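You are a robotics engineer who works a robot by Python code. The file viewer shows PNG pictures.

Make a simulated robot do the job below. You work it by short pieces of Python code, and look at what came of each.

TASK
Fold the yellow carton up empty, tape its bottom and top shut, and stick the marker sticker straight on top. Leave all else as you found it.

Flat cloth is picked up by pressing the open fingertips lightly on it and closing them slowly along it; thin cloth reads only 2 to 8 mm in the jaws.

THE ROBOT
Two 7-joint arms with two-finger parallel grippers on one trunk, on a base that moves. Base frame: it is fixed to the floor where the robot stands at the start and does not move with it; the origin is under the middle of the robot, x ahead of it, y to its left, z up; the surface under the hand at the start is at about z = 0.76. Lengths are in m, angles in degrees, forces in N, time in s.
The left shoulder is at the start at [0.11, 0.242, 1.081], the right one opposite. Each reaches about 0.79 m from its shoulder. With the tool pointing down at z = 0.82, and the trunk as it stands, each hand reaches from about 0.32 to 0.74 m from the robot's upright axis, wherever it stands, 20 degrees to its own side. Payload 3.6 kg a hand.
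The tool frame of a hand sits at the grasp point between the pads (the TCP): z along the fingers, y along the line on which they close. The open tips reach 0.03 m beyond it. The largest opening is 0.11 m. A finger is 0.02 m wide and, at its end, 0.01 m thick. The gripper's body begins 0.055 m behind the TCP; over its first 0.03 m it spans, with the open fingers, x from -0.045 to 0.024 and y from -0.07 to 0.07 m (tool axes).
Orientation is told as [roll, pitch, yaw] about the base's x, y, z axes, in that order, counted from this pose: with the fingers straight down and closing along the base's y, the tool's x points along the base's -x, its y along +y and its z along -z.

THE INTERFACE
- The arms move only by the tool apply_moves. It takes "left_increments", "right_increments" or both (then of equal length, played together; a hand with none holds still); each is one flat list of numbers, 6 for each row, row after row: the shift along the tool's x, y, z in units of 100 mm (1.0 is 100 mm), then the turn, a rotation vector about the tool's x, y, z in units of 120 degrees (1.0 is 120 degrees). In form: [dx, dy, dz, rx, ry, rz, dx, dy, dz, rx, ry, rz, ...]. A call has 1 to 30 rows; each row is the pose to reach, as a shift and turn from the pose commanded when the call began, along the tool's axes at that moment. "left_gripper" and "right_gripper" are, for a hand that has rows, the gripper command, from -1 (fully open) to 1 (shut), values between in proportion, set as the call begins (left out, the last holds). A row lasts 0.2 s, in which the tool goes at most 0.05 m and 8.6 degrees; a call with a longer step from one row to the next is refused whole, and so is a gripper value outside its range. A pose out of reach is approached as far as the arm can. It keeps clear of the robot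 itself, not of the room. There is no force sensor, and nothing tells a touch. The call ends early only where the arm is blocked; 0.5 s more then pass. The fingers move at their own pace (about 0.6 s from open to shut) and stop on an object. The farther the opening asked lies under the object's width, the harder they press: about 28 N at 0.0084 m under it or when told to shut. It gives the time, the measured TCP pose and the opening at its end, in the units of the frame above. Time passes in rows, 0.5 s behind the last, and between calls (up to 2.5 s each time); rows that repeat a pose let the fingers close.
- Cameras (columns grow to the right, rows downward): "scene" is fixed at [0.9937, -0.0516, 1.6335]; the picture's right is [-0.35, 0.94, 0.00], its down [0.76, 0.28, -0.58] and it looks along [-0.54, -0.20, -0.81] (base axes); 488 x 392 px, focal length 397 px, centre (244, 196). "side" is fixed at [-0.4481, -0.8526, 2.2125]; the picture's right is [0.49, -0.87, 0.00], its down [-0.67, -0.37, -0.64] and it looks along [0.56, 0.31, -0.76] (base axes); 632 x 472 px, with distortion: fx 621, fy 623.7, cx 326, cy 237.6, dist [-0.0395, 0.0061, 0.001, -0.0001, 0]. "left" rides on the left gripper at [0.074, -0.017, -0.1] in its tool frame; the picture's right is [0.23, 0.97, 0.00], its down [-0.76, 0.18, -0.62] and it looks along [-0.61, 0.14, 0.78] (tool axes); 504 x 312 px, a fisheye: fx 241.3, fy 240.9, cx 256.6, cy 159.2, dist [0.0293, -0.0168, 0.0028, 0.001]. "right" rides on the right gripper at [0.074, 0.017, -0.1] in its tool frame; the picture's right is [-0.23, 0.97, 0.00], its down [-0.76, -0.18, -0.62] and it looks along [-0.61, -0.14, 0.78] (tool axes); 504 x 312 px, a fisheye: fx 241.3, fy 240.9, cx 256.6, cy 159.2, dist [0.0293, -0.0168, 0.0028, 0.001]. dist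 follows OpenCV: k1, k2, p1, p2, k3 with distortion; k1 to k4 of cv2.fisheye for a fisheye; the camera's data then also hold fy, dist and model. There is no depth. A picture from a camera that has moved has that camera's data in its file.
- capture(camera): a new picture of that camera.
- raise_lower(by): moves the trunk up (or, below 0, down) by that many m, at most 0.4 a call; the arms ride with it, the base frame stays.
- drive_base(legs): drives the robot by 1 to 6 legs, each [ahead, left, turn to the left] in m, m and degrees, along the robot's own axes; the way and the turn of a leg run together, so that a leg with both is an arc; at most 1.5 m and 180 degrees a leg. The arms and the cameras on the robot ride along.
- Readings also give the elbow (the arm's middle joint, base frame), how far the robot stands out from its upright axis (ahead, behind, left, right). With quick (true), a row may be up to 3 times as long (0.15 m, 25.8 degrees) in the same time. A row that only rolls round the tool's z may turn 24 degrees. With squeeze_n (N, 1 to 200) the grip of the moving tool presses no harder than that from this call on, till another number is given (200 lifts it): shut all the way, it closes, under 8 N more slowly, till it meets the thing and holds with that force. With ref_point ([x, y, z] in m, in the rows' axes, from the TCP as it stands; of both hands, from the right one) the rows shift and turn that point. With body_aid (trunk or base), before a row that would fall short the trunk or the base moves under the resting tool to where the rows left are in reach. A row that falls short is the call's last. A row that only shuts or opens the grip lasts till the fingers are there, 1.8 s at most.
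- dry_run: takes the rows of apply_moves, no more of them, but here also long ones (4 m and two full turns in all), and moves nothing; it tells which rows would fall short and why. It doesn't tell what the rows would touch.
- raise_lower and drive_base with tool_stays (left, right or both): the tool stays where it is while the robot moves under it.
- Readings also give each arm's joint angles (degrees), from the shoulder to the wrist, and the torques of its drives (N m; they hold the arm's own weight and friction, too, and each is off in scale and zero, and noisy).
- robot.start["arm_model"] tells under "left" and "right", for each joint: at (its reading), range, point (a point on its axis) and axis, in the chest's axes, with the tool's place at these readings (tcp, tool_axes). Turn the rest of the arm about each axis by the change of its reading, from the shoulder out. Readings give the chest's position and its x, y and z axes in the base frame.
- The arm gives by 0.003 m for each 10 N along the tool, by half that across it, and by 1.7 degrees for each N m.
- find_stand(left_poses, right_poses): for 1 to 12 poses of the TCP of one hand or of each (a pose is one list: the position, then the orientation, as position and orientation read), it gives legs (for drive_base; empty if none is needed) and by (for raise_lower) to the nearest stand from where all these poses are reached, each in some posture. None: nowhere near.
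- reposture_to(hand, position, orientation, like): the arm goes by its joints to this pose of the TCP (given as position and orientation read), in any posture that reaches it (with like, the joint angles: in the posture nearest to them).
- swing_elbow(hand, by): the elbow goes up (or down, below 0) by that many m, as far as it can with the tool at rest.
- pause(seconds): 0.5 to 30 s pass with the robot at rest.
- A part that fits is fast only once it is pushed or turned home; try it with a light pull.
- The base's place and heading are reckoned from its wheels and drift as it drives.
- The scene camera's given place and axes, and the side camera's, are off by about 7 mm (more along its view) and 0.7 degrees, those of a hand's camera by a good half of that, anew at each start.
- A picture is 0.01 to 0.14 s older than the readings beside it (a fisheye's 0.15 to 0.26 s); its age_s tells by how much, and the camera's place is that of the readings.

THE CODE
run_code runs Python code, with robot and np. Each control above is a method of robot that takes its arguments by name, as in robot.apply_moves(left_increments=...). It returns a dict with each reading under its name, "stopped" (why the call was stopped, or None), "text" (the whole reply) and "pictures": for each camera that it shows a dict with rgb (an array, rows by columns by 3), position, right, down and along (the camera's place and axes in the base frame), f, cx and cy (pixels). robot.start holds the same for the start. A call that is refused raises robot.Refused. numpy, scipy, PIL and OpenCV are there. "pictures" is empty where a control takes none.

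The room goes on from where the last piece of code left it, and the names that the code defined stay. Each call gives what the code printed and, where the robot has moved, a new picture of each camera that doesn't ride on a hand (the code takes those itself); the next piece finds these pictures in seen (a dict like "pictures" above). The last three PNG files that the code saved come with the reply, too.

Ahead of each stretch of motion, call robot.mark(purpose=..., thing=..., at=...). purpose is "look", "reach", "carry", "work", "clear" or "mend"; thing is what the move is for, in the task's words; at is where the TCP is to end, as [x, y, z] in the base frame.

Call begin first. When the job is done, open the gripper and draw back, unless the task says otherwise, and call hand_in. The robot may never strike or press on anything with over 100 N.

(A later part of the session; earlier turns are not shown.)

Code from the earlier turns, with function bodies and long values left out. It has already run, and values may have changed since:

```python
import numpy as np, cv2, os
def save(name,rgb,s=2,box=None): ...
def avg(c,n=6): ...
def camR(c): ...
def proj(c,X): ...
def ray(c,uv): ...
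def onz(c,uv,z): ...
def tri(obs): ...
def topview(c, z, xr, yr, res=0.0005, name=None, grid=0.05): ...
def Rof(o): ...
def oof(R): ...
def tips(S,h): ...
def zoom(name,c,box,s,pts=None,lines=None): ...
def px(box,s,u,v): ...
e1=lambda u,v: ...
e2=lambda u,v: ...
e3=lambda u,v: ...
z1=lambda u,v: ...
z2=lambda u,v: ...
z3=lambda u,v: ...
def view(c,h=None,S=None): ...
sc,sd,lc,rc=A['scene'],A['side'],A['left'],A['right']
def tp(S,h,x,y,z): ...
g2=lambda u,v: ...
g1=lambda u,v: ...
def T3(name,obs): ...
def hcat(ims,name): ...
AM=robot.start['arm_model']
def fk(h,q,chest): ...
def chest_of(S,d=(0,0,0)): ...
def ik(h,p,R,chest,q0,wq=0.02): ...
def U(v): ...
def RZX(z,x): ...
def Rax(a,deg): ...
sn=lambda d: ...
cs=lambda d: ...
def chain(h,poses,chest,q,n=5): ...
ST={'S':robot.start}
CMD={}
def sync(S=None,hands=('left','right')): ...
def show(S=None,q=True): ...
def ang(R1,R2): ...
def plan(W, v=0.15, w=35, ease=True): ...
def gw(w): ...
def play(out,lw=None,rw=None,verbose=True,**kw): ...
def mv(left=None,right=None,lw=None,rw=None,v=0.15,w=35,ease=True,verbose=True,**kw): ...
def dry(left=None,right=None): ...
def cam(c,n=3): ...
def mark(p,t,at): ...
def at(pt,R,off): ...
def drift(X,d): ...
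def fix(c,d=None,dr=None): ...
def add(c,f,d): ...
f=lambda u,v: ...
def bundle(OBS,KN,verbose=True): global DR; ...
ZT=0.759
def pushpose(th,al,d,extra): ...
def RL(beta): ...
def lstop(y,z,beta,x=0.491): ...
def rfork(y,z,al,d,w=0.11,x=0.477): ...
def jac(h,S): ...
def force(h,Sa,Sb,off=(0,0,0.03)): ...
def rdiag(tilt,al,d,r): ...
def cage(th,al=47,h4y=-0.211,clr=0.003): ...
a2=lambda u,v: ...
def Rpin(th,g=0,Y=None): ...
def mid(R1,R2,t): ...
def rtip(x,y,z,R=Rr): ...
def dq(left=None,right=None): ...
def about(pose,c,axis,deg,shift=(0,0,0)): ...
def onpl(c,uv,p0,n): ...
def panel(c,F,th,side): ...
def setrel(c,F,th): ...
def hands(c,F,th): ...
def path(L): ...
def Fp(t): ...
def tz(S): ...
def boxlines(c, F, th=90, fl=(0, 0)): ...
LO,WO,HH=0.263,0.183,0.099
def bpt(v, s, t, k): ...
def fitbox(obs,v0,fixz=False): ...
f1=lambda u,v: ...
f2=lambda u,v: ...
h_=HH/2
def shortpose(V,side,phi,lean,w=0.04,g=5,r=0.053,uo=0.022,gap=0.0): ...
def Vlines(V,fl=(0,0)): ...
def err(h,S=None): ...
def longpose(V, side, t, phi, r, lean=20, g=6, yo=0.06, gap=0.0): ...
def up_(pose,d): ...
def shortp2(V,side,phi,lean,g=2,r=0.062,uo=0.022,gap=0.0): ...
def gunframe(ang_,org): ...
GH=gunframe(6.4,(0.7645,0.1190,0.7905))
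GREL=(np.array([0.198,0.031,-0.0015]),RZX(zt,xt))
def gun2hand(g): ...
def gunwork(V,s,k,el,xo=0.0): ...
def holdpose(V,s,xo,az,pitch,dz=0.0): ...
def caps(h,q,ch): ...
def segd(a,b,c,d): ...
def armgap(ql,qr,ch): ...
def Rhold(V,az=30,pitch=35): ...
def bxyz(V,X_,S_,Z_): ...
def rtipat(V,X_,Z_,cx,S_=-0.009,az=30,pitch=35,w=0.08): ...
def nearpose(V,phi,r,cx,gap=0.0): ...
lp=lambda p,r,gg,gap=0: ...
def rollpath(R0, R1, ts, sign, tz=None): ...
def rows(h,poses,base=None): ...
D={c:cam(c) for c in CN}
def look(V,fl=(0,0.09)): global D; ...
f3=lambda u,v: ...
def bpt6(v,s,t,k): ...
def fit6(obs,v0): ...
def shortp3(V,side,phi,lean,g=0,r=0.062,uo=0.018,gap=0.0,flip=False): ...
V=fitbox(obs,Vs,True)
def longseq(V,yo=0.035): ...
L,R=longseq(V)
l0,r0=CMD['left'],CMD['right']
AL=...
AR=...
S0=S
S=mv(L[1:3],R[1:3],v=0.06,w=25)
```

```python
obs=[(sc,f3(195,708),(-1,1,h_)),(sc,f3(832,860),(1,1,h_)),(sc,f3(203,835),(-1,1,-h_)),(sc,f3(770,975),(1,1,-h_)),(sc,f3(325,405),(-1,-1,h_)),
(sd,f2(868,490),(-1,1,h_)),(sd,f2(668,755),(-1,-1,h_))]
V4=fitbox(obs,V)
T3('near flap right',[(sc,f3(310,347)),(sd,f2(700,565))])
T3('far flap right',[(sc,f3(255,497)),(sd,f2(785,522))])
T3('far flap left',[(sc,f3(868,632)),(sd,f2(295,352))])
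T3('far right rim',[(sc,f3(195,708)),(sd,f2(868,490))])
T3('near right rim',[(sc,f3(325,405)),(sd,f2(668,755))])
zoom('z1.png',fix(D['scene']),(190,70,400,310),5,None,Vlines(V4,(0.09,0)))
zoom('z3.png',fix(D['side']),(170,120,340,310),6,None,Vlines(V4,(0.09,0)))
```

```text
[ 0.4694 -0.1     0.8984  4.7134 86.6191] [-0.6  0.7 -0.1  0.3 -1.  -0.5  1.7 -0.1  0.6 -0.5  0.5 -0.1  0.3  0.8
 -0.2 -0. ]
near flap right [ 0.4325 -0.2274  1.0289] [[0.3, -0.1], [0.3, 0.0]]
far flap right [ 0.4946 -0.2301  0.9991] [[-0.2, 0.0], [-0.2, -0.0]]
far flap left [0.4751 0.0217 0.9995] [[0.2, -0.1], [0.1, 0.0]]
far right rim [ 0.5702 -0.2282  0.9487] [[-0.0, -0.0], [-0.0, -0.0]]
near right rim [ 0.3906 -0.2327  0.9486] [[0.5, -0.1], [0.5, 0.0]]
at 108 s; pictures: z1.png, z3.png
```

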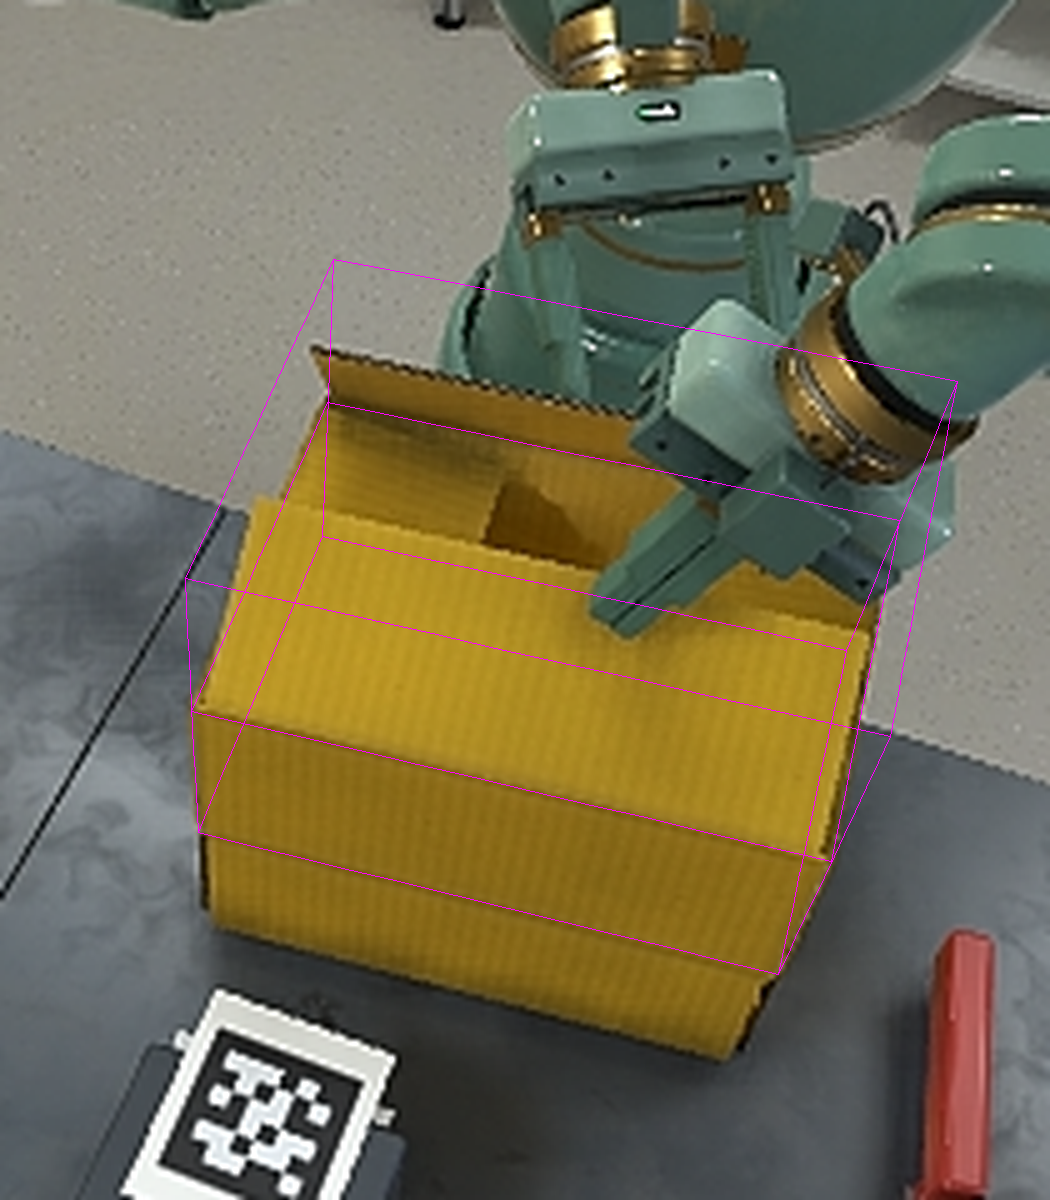

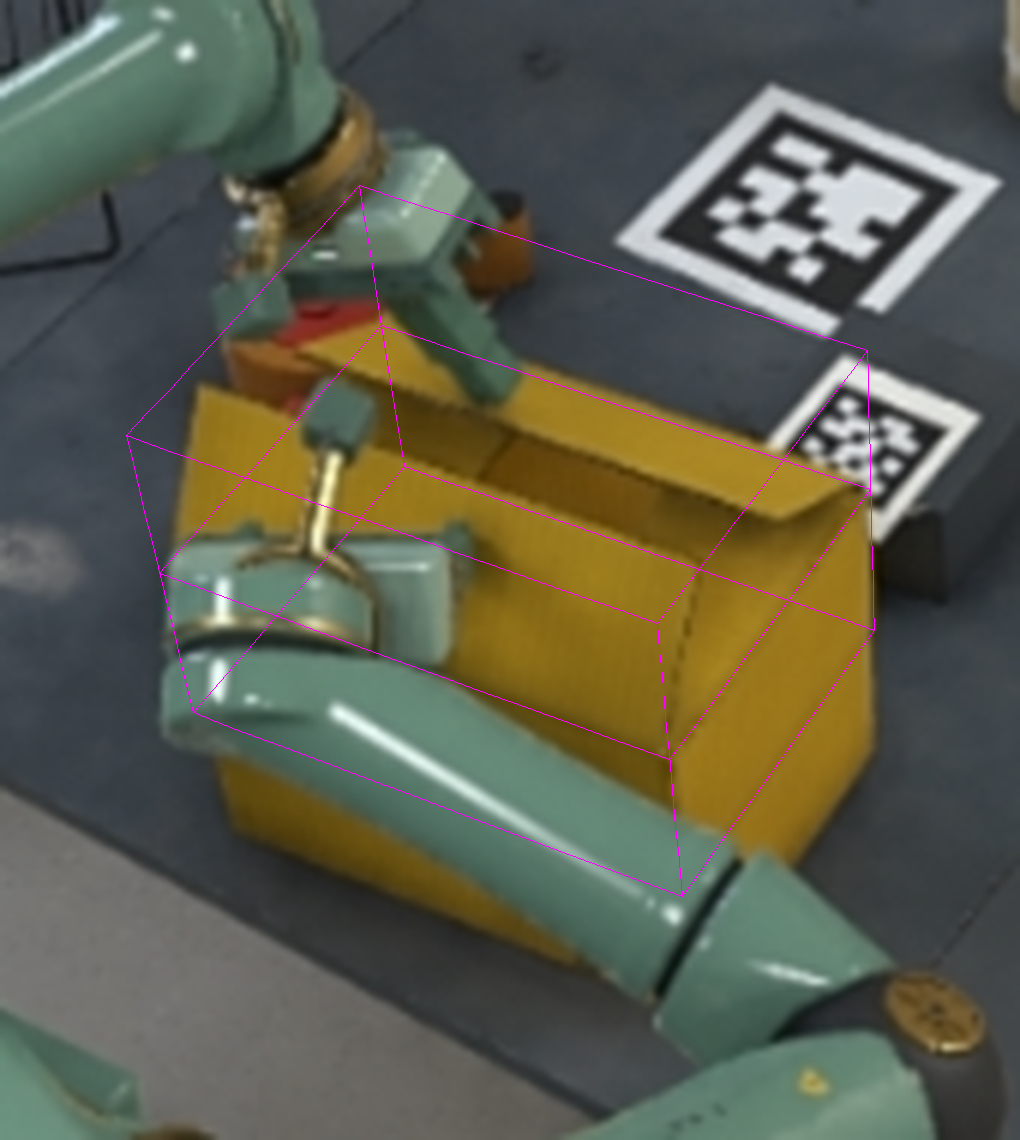

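```python
for u in ((212,922),(728,1062)):
    P=onz(fix(sc),f3(*u),ZT); print('far foot',np.round(P,4), np.round(Rax([0,0,1],V4[3]).T@(P-V4[:3]),4))
for u in ((232,828),(872,745)):
    P=onz(fix(sd),f2(*u),ZT); print('foot',np.round(P,4), np.round(Rax([0,0,1],V4[3]).T@(P-V4[:3]),4))
def loc(V,P): return Rax([0,0,1],V[3]).T@(np.array(P)-np.array(V[:3])-np.array([0,0,HH/2]))
S=ST['S']
for nm,h,o in (('L near corner','left',(0.01,0.008,0.03)),('L far corner','left',(-0.01,0.008,0.03)),('R low','right',(-0.01,0.045,0.03)),('R up','right',(0.01,0.045,0.03)),('R2 low','right',(-0.01,-0.045,0.03))):
    q=loc(V4,tp(S,h,*o)); t=1 if h=='left' else -1
    dx=0.09-t*q[0]; print(nm,np.round(q,4),'r',round(np.hypot(dx,q[2]),4),'phi',round(np.degrees(np.arctan2(dx,q[2])),1))
```

```text
far foot [ 0.5683 -0.2255  0.759 ] [ 0.0882 -0.1331 -0.1394]
far foot [0.5525 0.0287 0.759 ] [ 0.0934  0.1215 -0.1394]
foot [0.3706 0.0249 0.759 ] [-0.0883  0.1326 -0.1394]
foot [ 0.5722 -0.2257  0.759 ] [ 0.0921 -0.1337 -0.1394]
L near corner [0.0244 0.0296 0.0472] r 0.0808 phi 54.3
L far corner [0.0441 0.0297 0.0504] r 0.0681 phi 42.3
R low [-0.0671 -0.0119  0.0501] r 0.0551 phi 24.5
R up [-0.0567 -0.0071  0.0665] r 0.0743 phi 26.6
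R2 low [-0.1047  0.0699  0.0501] r 0.0522 phi -16.4
at 108 s; pictures: none, as the robot has not moved
```

```python
V=V4.copy(); V[2]=0.900
def nearlow(V,phi,r,S_=-0.012): return rtipat(V,-0.090+r*sn(phi)-0.004*cs(phi),r*cs(phi)+0.002*sn(phi),-0.01,S_)
L=[longpose(V,1,1,66,0.079,28,8,0.031),longpose(V,1,1,78,0.075,28,6,0.031),longpose(V,1,1,86,0.072,28,4,0.031),longpose(V,1,1,89,0.071,28,3,0.031)]
R=[nearlow(V,40,0.056),nearlow(V,55,0.058),nearlow(V,70,0.060),nearlow(V,82,0.062)]
Rn=[rtipat(V,-0.005,0.008,-0.01,-0.012),rtipat(V,0.0225,0.004,-0.01,-0.012),rtipat(V,0.0225,0.0,-0.01,-0.012)]
for a,b in zip([CMD['left']]+L,[CMD['right']]+R): print(np.round(a[0],4),np.round(oof(a[1]),1),np.round(b[0],4),np.round(oof(b[1]),1))
t=dq(L+[L[-1]]*3,R+Rn); print(t)
if 'every row' in t:
    mark('work','long flaps of the carton',R[-1][0])
    S=mv(L,R,v=0.04,w=20)
    print(force('left',S0,S),force('right',S0,S))
    look(V,(0.0,0.09))
```

```text
[ 0.495  -0.0642  1.0269] [-28.4  -8.8   4.8] [ 0.3663 -0.0865  1.0238] [   0.    55.  -149.9]
[ 0.4906 -0.0596  1.0147] [-28.2  -7.1   8.5] [ 0.3724 -0.0904  1.0191] [   0.    55.  -145.3]
[ 0.4901 -0.0598  0.9981] [-28.1  -5.3   7.5] [ 0.3847 -0.0894  1.0098] [   0.    55.  -145.3]
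[ 0.4924 -0.0597  0.9873] [-28.1  -3.5   6.6] [ 0.3944 -0.0886  0.9973] [   0.    55.  -145.3]
[ 0.4937 -0.0596  0.9834] [-28.   -2.6   6.1] [ 0.4002 -0.0881  0.9855] [   0.    55.  -145.3]
every row is in reach
t 110.0 stopped: None
  left [ 0.4927 -0.0589  0.9833] [-28.2, -2.6, 6.3] w 0.0 err mm [-1.   0.7 -0.1] deg [-0.2  0.   0.2]
     q [74.3, 16.3, -52.9, 63.5, 106.0, -100.6, 72.9] tau [14.35, 1.0, 4.0, 2.89, -0.11, -0.08, 0.03] elbow [0.2284, 0.1694, 1.0971]
  right [ 0.3997 -0.0882  0.9869] [0.8, 55.4, -144.9] w 0.0799 err mm [-0.5 -0.1  1.4] deg [-0.1 -0.6 -0.3]
     q [67.7, 19.9, -76.9, 108.9, 41.8, -76.9, -103.2] tau [11.81, -0.32, 5.08, 0.9, 0.08, 0.06, 0.13] elbow [0.2161, -0.4594, 1.0554]
[-0.1  2.1 -2.1] [ 0.8  1.6 -4.2]
at 110 s; pictures: scene, side, z1.png, z2.png, z3.png
```

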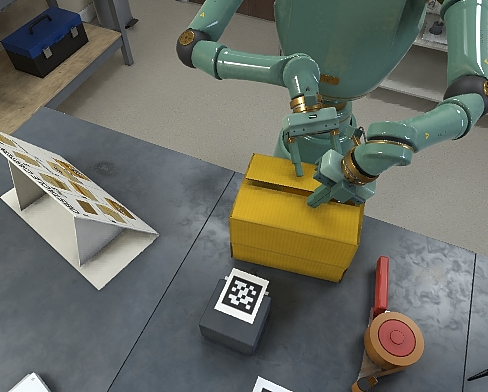

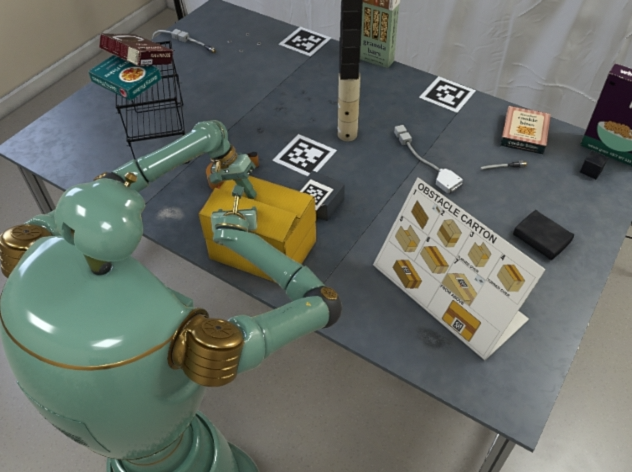

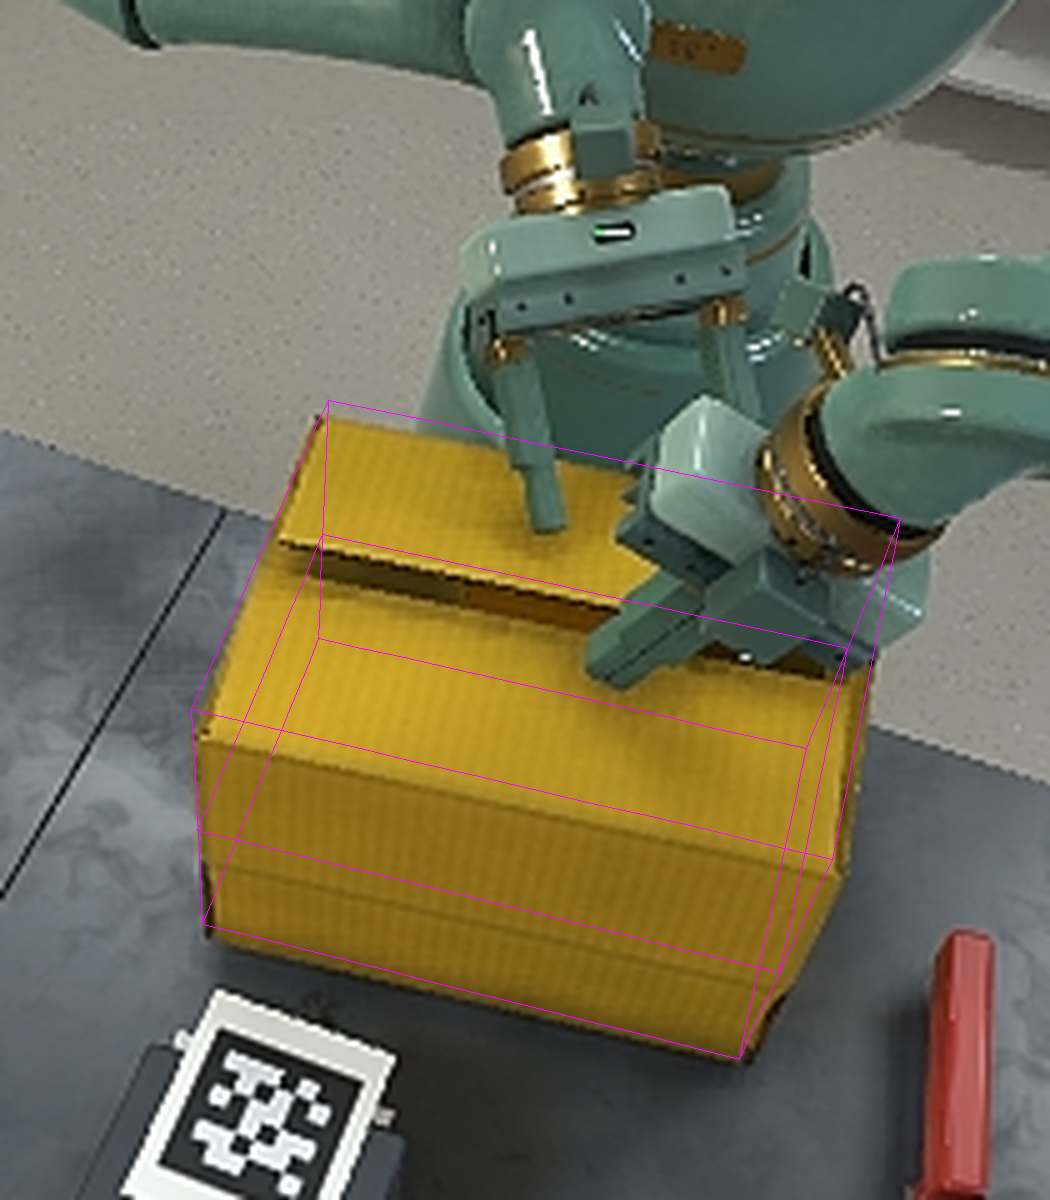

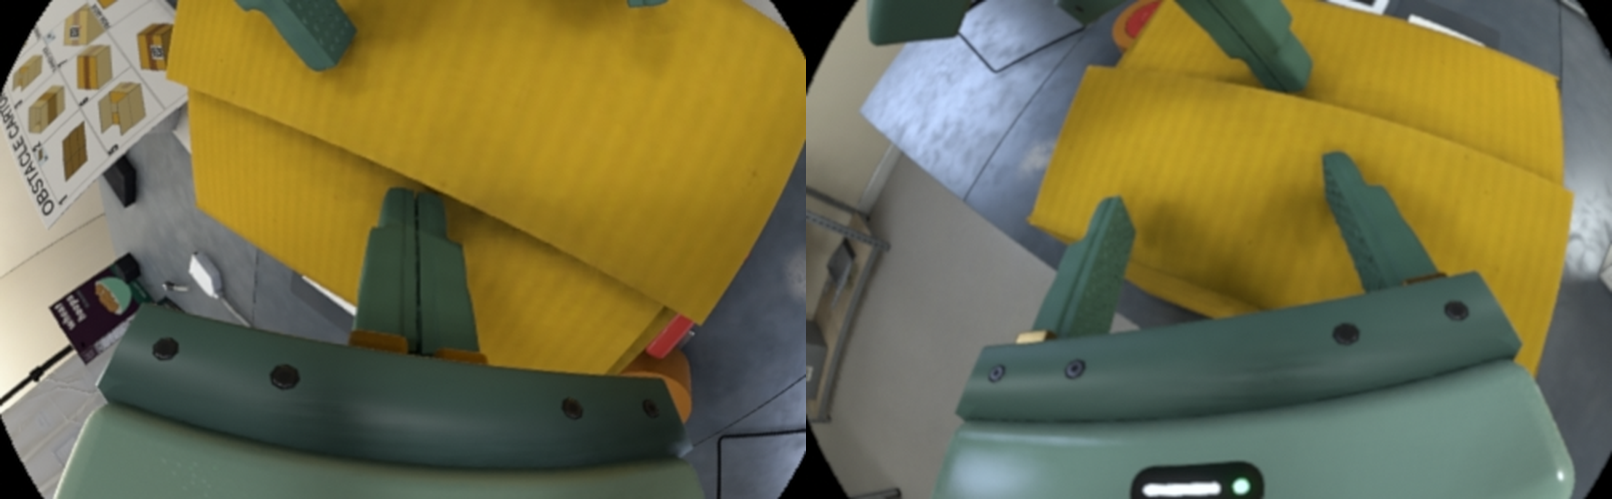

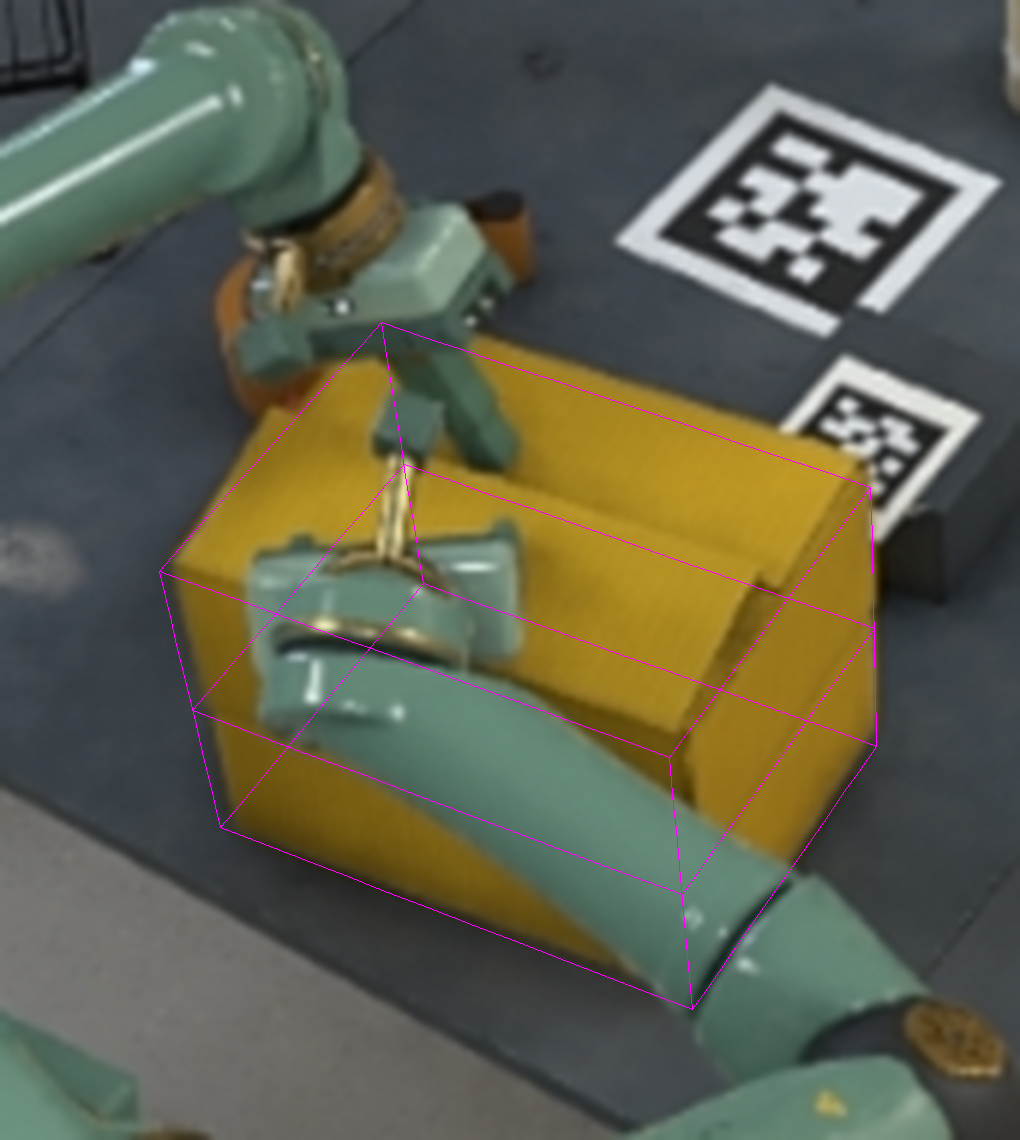

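```python
obs=[(sc,f3(200,735),(-1,1,h_)),(sc,f3(845,875),(1,1,h_)),(sc,f3(205,865),(-1,1,-h_)),(sc,f3(790,990),(1,1,-h_)),(sc,f3(320,415),(-1,-1,h_)),
(sd,f2(868,465),(-1,1,h_)),(sd,f2(682,735),(-1,-1,h_)),(sd,f2(172,555),(1,-1,h_))]
V5=fitbox(obs,V)
T3('near flap right',[(sc,f3(280,541)),(sd,f2(757,570))])
T3('far flap right',[(sc,f3(275,578)),(sd,f2(778,592))])
T3('far right rim',[(sc,f3(200,735)),(sd,f2(868,465))])
T3('near right rim',[(sc,f3(320,415)),(sd,f2(682,735))])
S=ST['S']
for nm,h,o in (('L near corner','left',(0.01,0.008,0.03)),('L far corner','left',(-0.01,0.008,0.03)),('R low','right',(-0.01,0.045,0.03)),('R up','right',(0.01,0.045,0.03)),('R2 low','right',(-0.01,-0.045,0.03))):
    q=loc(V5,tp(S,h,*o)); t=1 if h=='left' else -1
    dx=0.09-t*q[0]; print(nm,np.round(q,4),'r',round(np.hypot(dx,q[2]),4),'phi',round(np.degrees(np.arctan2(dx,q[2])),1))
zoom('z1.png',fix(D['scene']),(190,70,400,310),5,None,Vlines(V5,(0.09,0)))
zoom('z3.png',fix(D['side']),(170,120,340,310),6,None,Vlines(V5,(0.09,0)))
```

```text
[ 0.4793 -0.0964  0.9012  5.912  87.6454] [-0.5  0.3  0.5  0.6 -0.4 -1.6  0.5  0.1 -0.1  0.6  0.4 -0.4  0.3  0.1
 -0.6  0.7  0.1  0. ]
near flap right [ 0.4884 -0.2196  0.9675] [[0.5, -0.1], [0.4, 0.0]]
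far flap right [ 0.4953 -0.2223  0.948 ] [[-0.8, 0.1], [-0.7, -0.1]]
far right rim [ 0.5828 -0.221   0.9502] [[-0.0, -0.0], [-0.0, -0.0]]
near right rim [ 0.4007 -0.2327  0.9519] [[0.1, -0.0], [0.1, 0.0]]
L near corner [0.0086 0.0287 0.0019] r 0.0815 phi 88.7
L far corner [0.0286 0.0289 0.0028] r 0.0615 phi 87.4
R low [-0.0401 -0.0143  0.0112] r 0.0512 phi 77.3
R up [-0.0302 -0.0087  0.0277] r 0.0659 phi 65.1
R2 low [-0.0831  0.0648  0.0105] r 0.0126 phi 33.3
at 110 s; pictures: z1.png, z3.png
```

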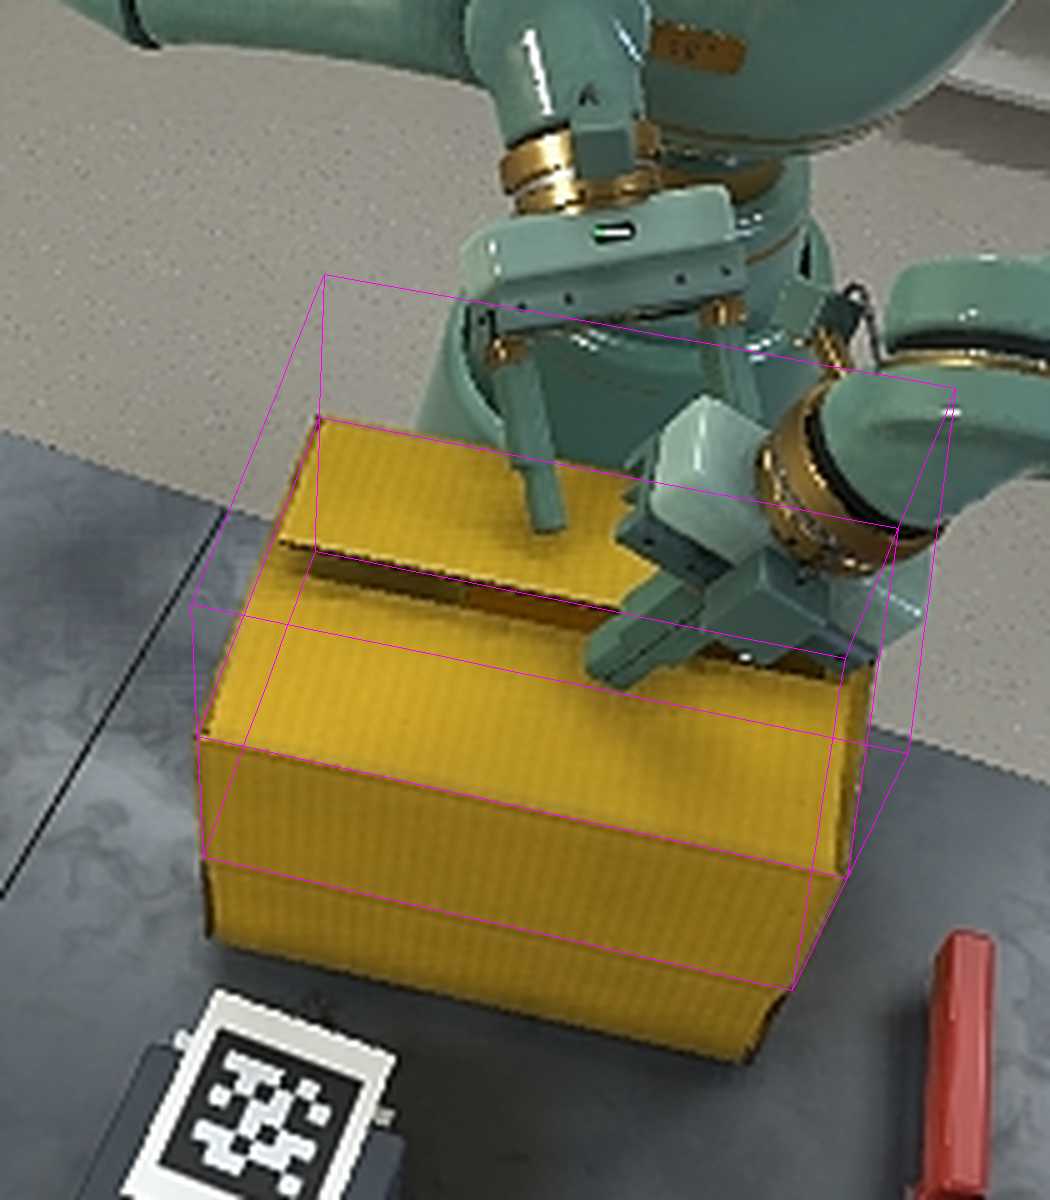

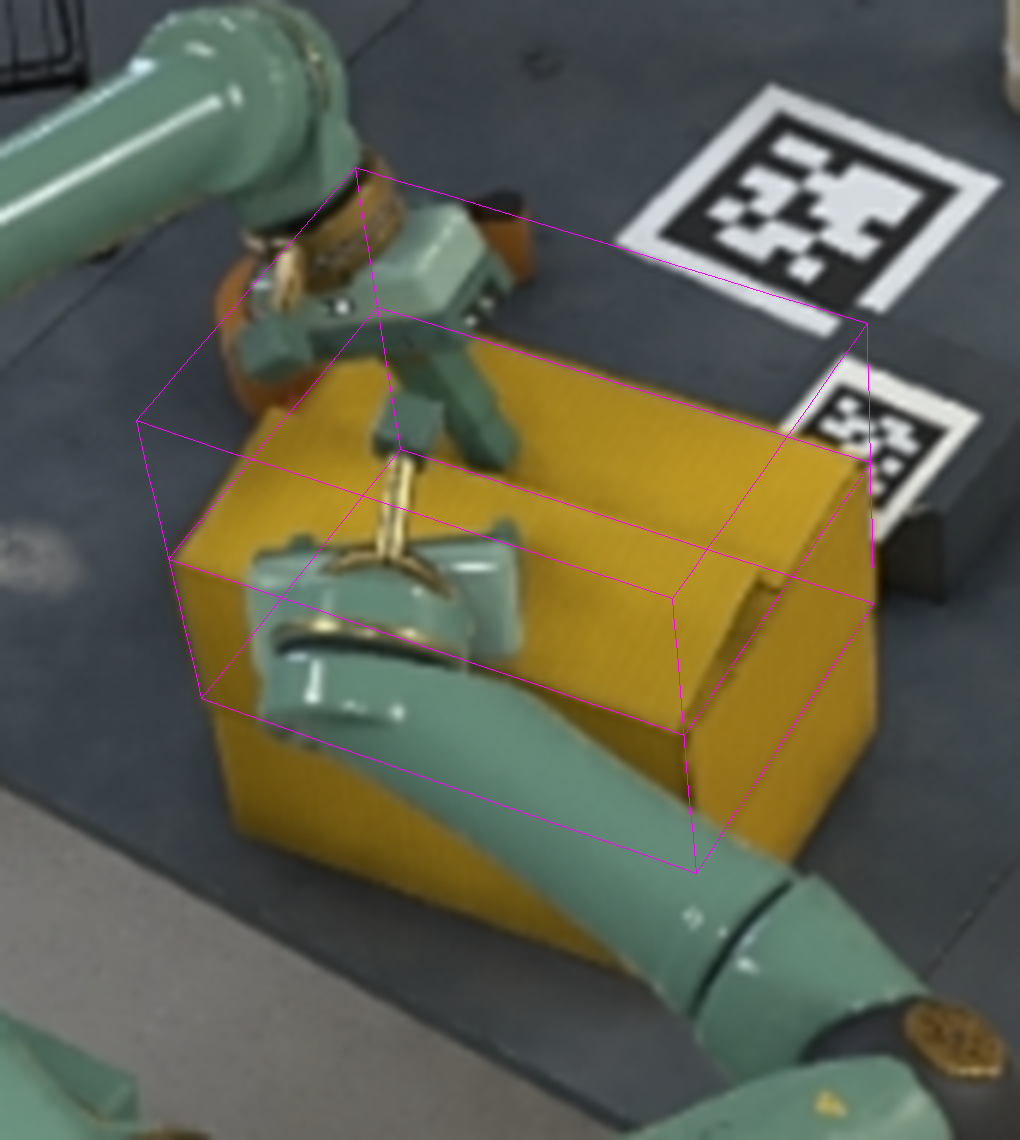

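```python
V=V5.copy(); V[2]=0.901
Rn=[rtipat(V,-0.005,0.009,-0.01,-0.014),rtipat(V,0.0225,0.006,-0.01,-0.014),rtipat(V,0.0225,0.0,-0.01,-0.014)]
Lp=(CMD['left'][0]+np.array([0.0,0.001,-0.006]),CMD['left'][1])
t=dq([Lp]*4,[CMD['right']]+Rn); print(t)
S1=ST['S']
S=mv([Lp],None,v=0.02)
print(force('left',S1,S),force('left',S0,S),force('right',S0,S))
```

```text
every row is in reach
t 110.5 stopped: None
  left [ 0.493  -0.0582  0.9836] [-28.4, -2.7, 6.2] w 0.0 err mm [-0.7  0.4  6.2] deg [-0.4 -0.1  0.1]
     q [74.0, 16.4, -52.8, 63.5, 105.8, -100.2, 72.4] tau [9.97, 1.86, 1.7, 1.21, -0.66, -0.64, 0.03] elbow [0.2285, 0.1723, 1.0918]
  right [ 0.3998 -0.0882  0.9869] [0.8, 55.4, -144.8] w 0.08 err mm [-0.4 -0.1  1.4] deg [-0.1 -0.6 -0.2]
     q [67.7, 19.9, -76.9, 108.8, 41.7, -76.6, -103.3] tau [11.59, -0.48, 5.24, 1.24, 0.05, 0.15, 0.13] elbow [0.2161, -0.4594, 1.0554]
[ 0.7 -0.4 -7.8] [ 0.6  1.7 -9.9] [ 0.3  1.7 -3.6]
at 111 s; pictures: scene, side
```

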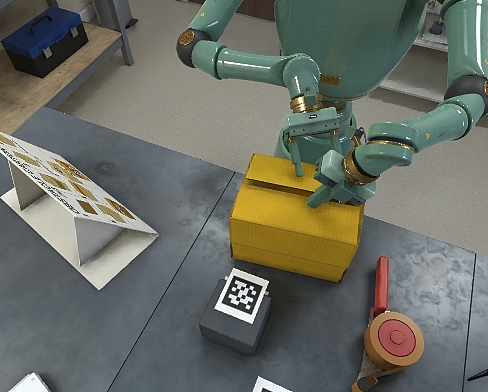

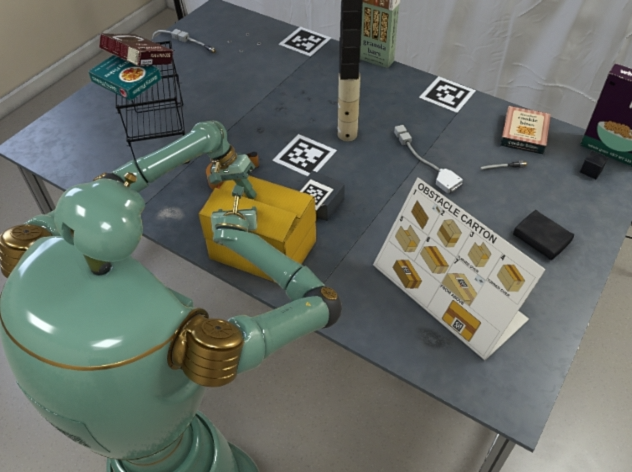

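```python
Rn=[rtipat(V,-0.005,0.009,-0.01,-0.014),rtipat(V,0.0225,0.007,-0.01,-0.014),rtipat(V,0.0235,-0.003,-0.01,-0.014)]
mark('work','long flaps of the carton',Rn[-1][0])
S=mv(None,Rn,v=[0.04,0.04,0.02])
print(force('left',S0,S),force('right',S0,S))
look(V,(0.0,0.09))
```

```text
t 113.3 stopped: None
  left [ 0.4926 -0.0582  0.9835] [-28.5, -2.7, 6.3] w 0.0 err mm [-1.1  0.4  6.1] deg [-0.5 -0.1  0.2]
     q [73.9, 16.4, -52.7, 63.6, 105.8, -100.1, 72.4] tau [10.7, 1.52, 1.77, 1.1, -0.62, -0.68, 0.01] elbow [0.2296, 0.1703, 1.0955]
  right [ 0.4622 -0.0831  0.9796] [0.0, 55.8, -144.1] w 0.0801 err mm [-0.3 -0.6  6.7] deg [ 0.5 -0.6 -0. ]
     q [71.1, 17.1, -77.5, 93.3, 43.0, -61.6, -114.5] tau [10.18, -0.62, 3.0, 0.33, 0.5, -0.28, 0.03] elbow [0.2266, -0.4426, 1.0726]
[ 0.3  2.  -9.3] [-0.   1.3 -7.5]
at 113 s; pictures: scene, side, z1.png, z2.png, z3.png
```

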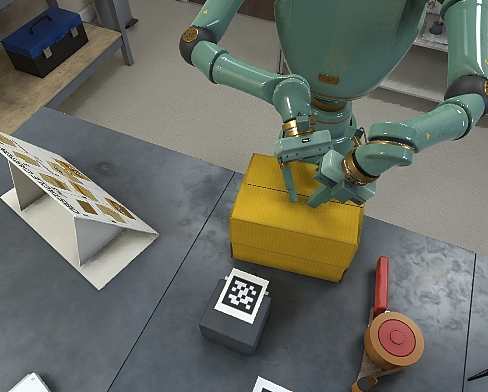

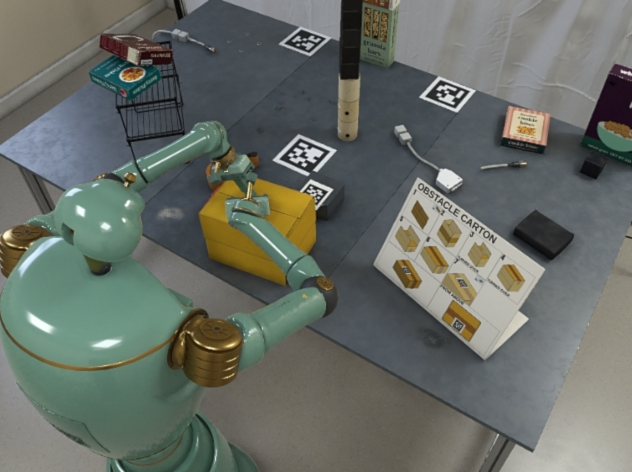

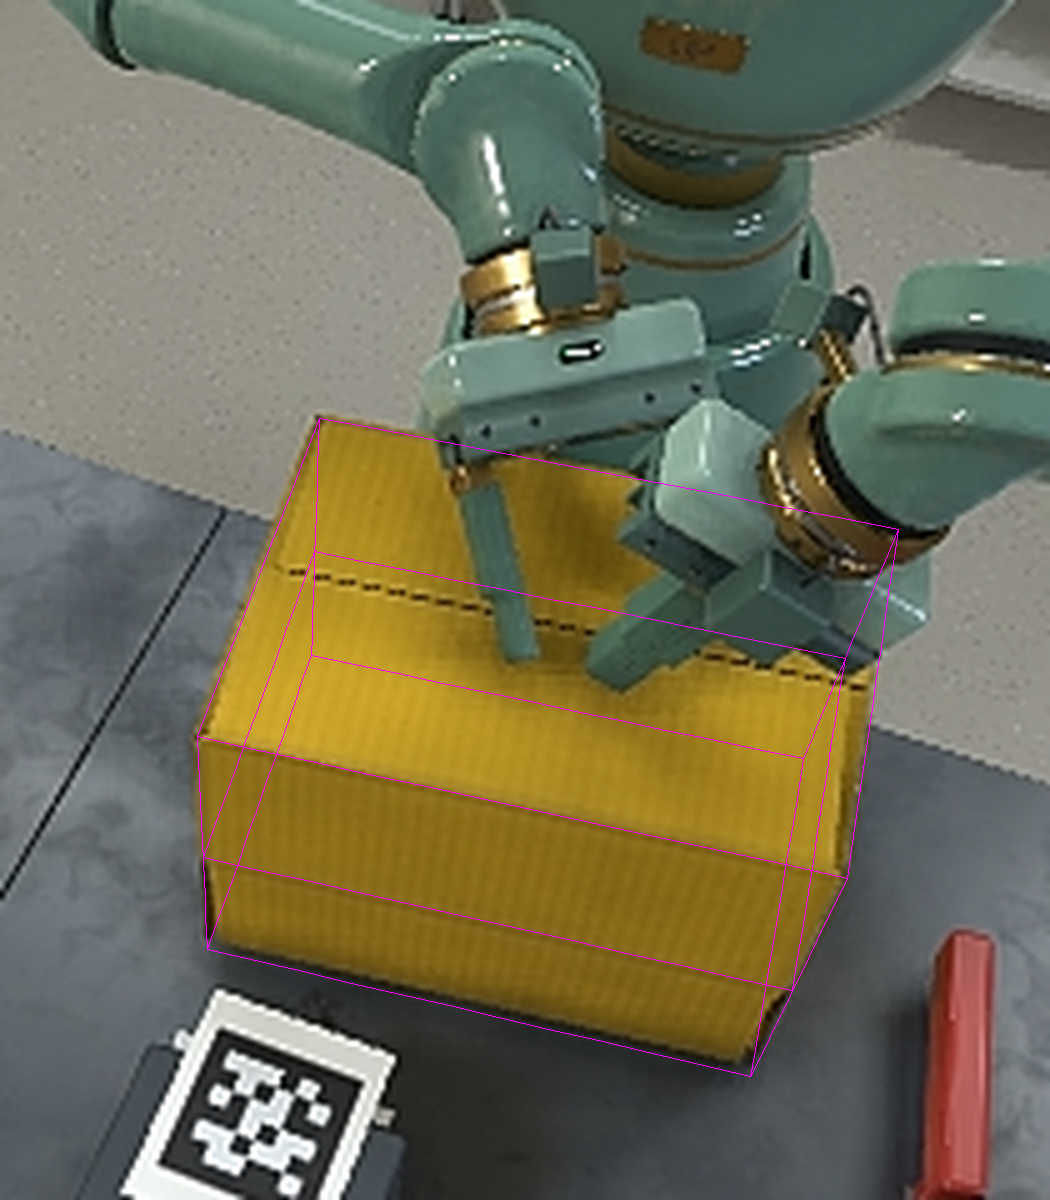

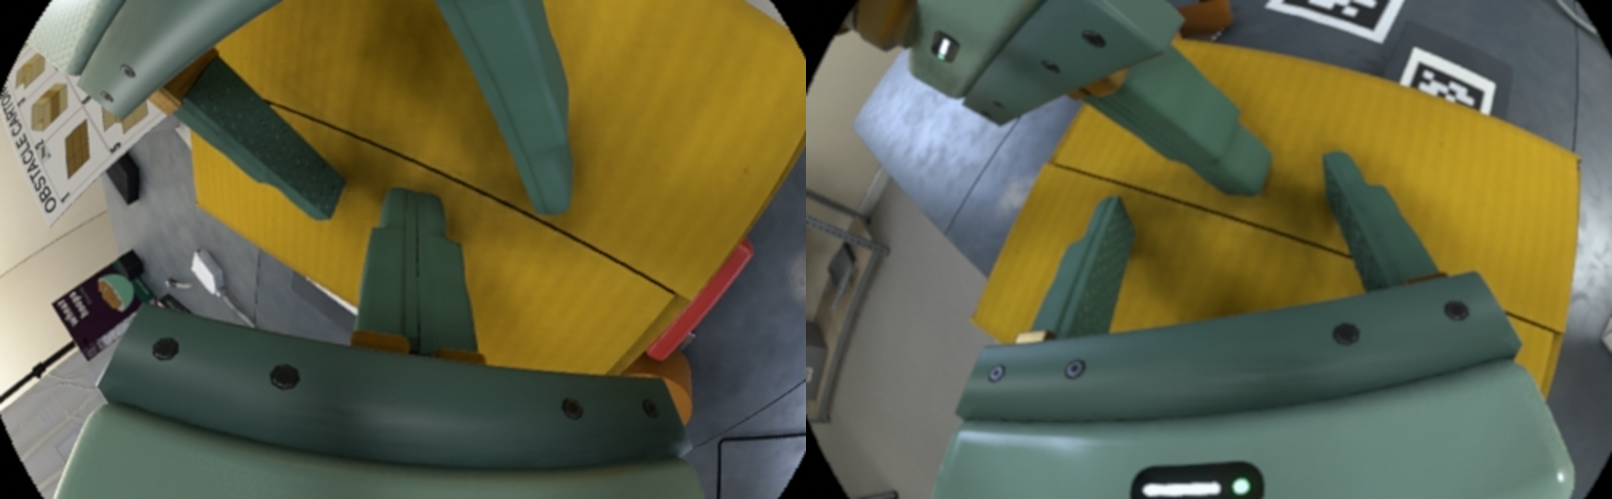

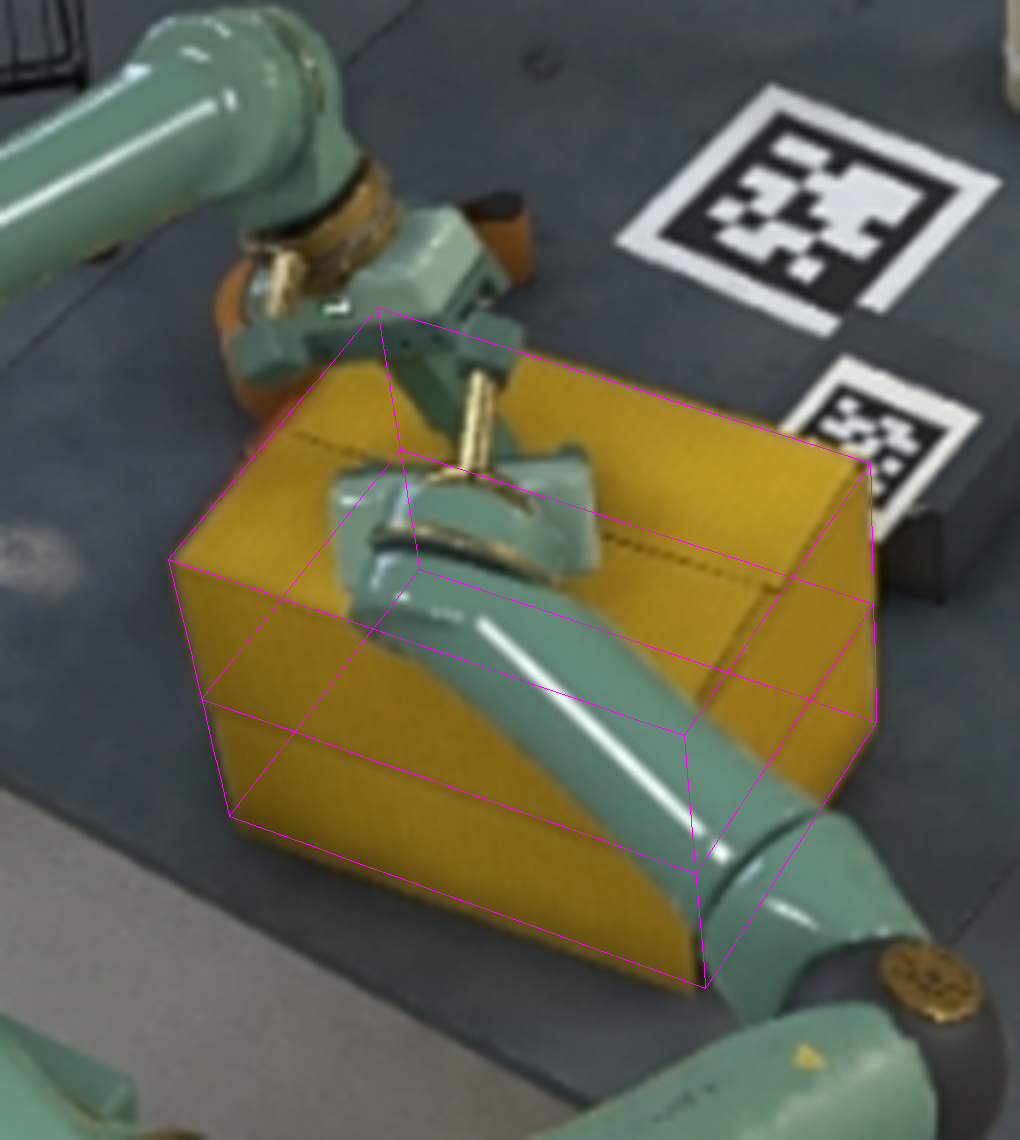

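```python
zt=0.953
cl,cr=fix(D['left']),fix(D['right'])
zoom('z1.png',cl,(380,150,480,230),10)
zoom('z2.png',cr,(420,170,504,250),10)
print(GREL, GH)
S=ST['S']; ch=chest_of(S); ql=np.array(S['left_joint angles']); qr=np.array(S['right_joint angles'])
print(np.array(AM['left']['range']).tolist())
print(S['text'])
```

```text
(array([ 0.198 ,  0.031 , -0.0015]), array([[ 0.76604444,  0.        , -0.64278761],
       [ 0.        ,  1.        ,  0.        ],
       [ 0.64278761, -0.        ,  0.76604444]])) (array([0.7645, 0.119 , 0.7905]), array([[-0.99376792, -0.11146893,  0.        ],
       [-0.11146893,  0.99376792,  0.        ],
       [-0.        ,  0.        , -1.        ]]))
[[-66.0, 170.0], [-23.0, 147.0], [-147.0, 147.0], [2.0, 144.0], [-164.0, 164.0], [-164.0, 164.0], [-172.0, 172.0]]
time: 113.3
left_position: [0.4926, -0.0582, 0.9835]
left_orientation: [-28.5, -2.7, 6.3]
left_width: 0.0
left_joint angles: [73.9, 16.4, -52.7, 63.6, 105.8, -100.1, 72.4]
left_joint torques: [10.7, 1.52, 1.77, 1.1, -0.62, -0.68, 0.01]
left_elbow: [0.2296, 0.1703, 1.0955]
right_position: [0.4622, -0.0831, 0.9796]
right_orientation: [0.0, 55.8, -144.1]
right_width: 0.0801
right_joint angles: [71.1, 17.1, -77.5, 93.3, 43.0, -61.6, -114.5]
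right_joint torques: [10.18, -0.62, 3.0, 0.33, 0.5, -0.28, 0.03]
right_elbow: [0.2266, -0.4426, 1.0726]
right joints allow a turn about the tool's z of: [170.0, -140.0]
trunk travel left (down, up): [-0.317, 0.446]
robot x, y, heading: [-0.1249, -0.1367, 0.5]
stands out: [0.656, 0.318, 0.386, 0.371]
chest position: [-0.0771, -0.1374, 1.2035]
chest axes: [[0.9913, 0.0086, -0.1311], [-0.0086, 1.0, 0.0003], [0.1311, 0.0009, 0.9914]]
at 113 s; pictures: z1.png, z2.png
```

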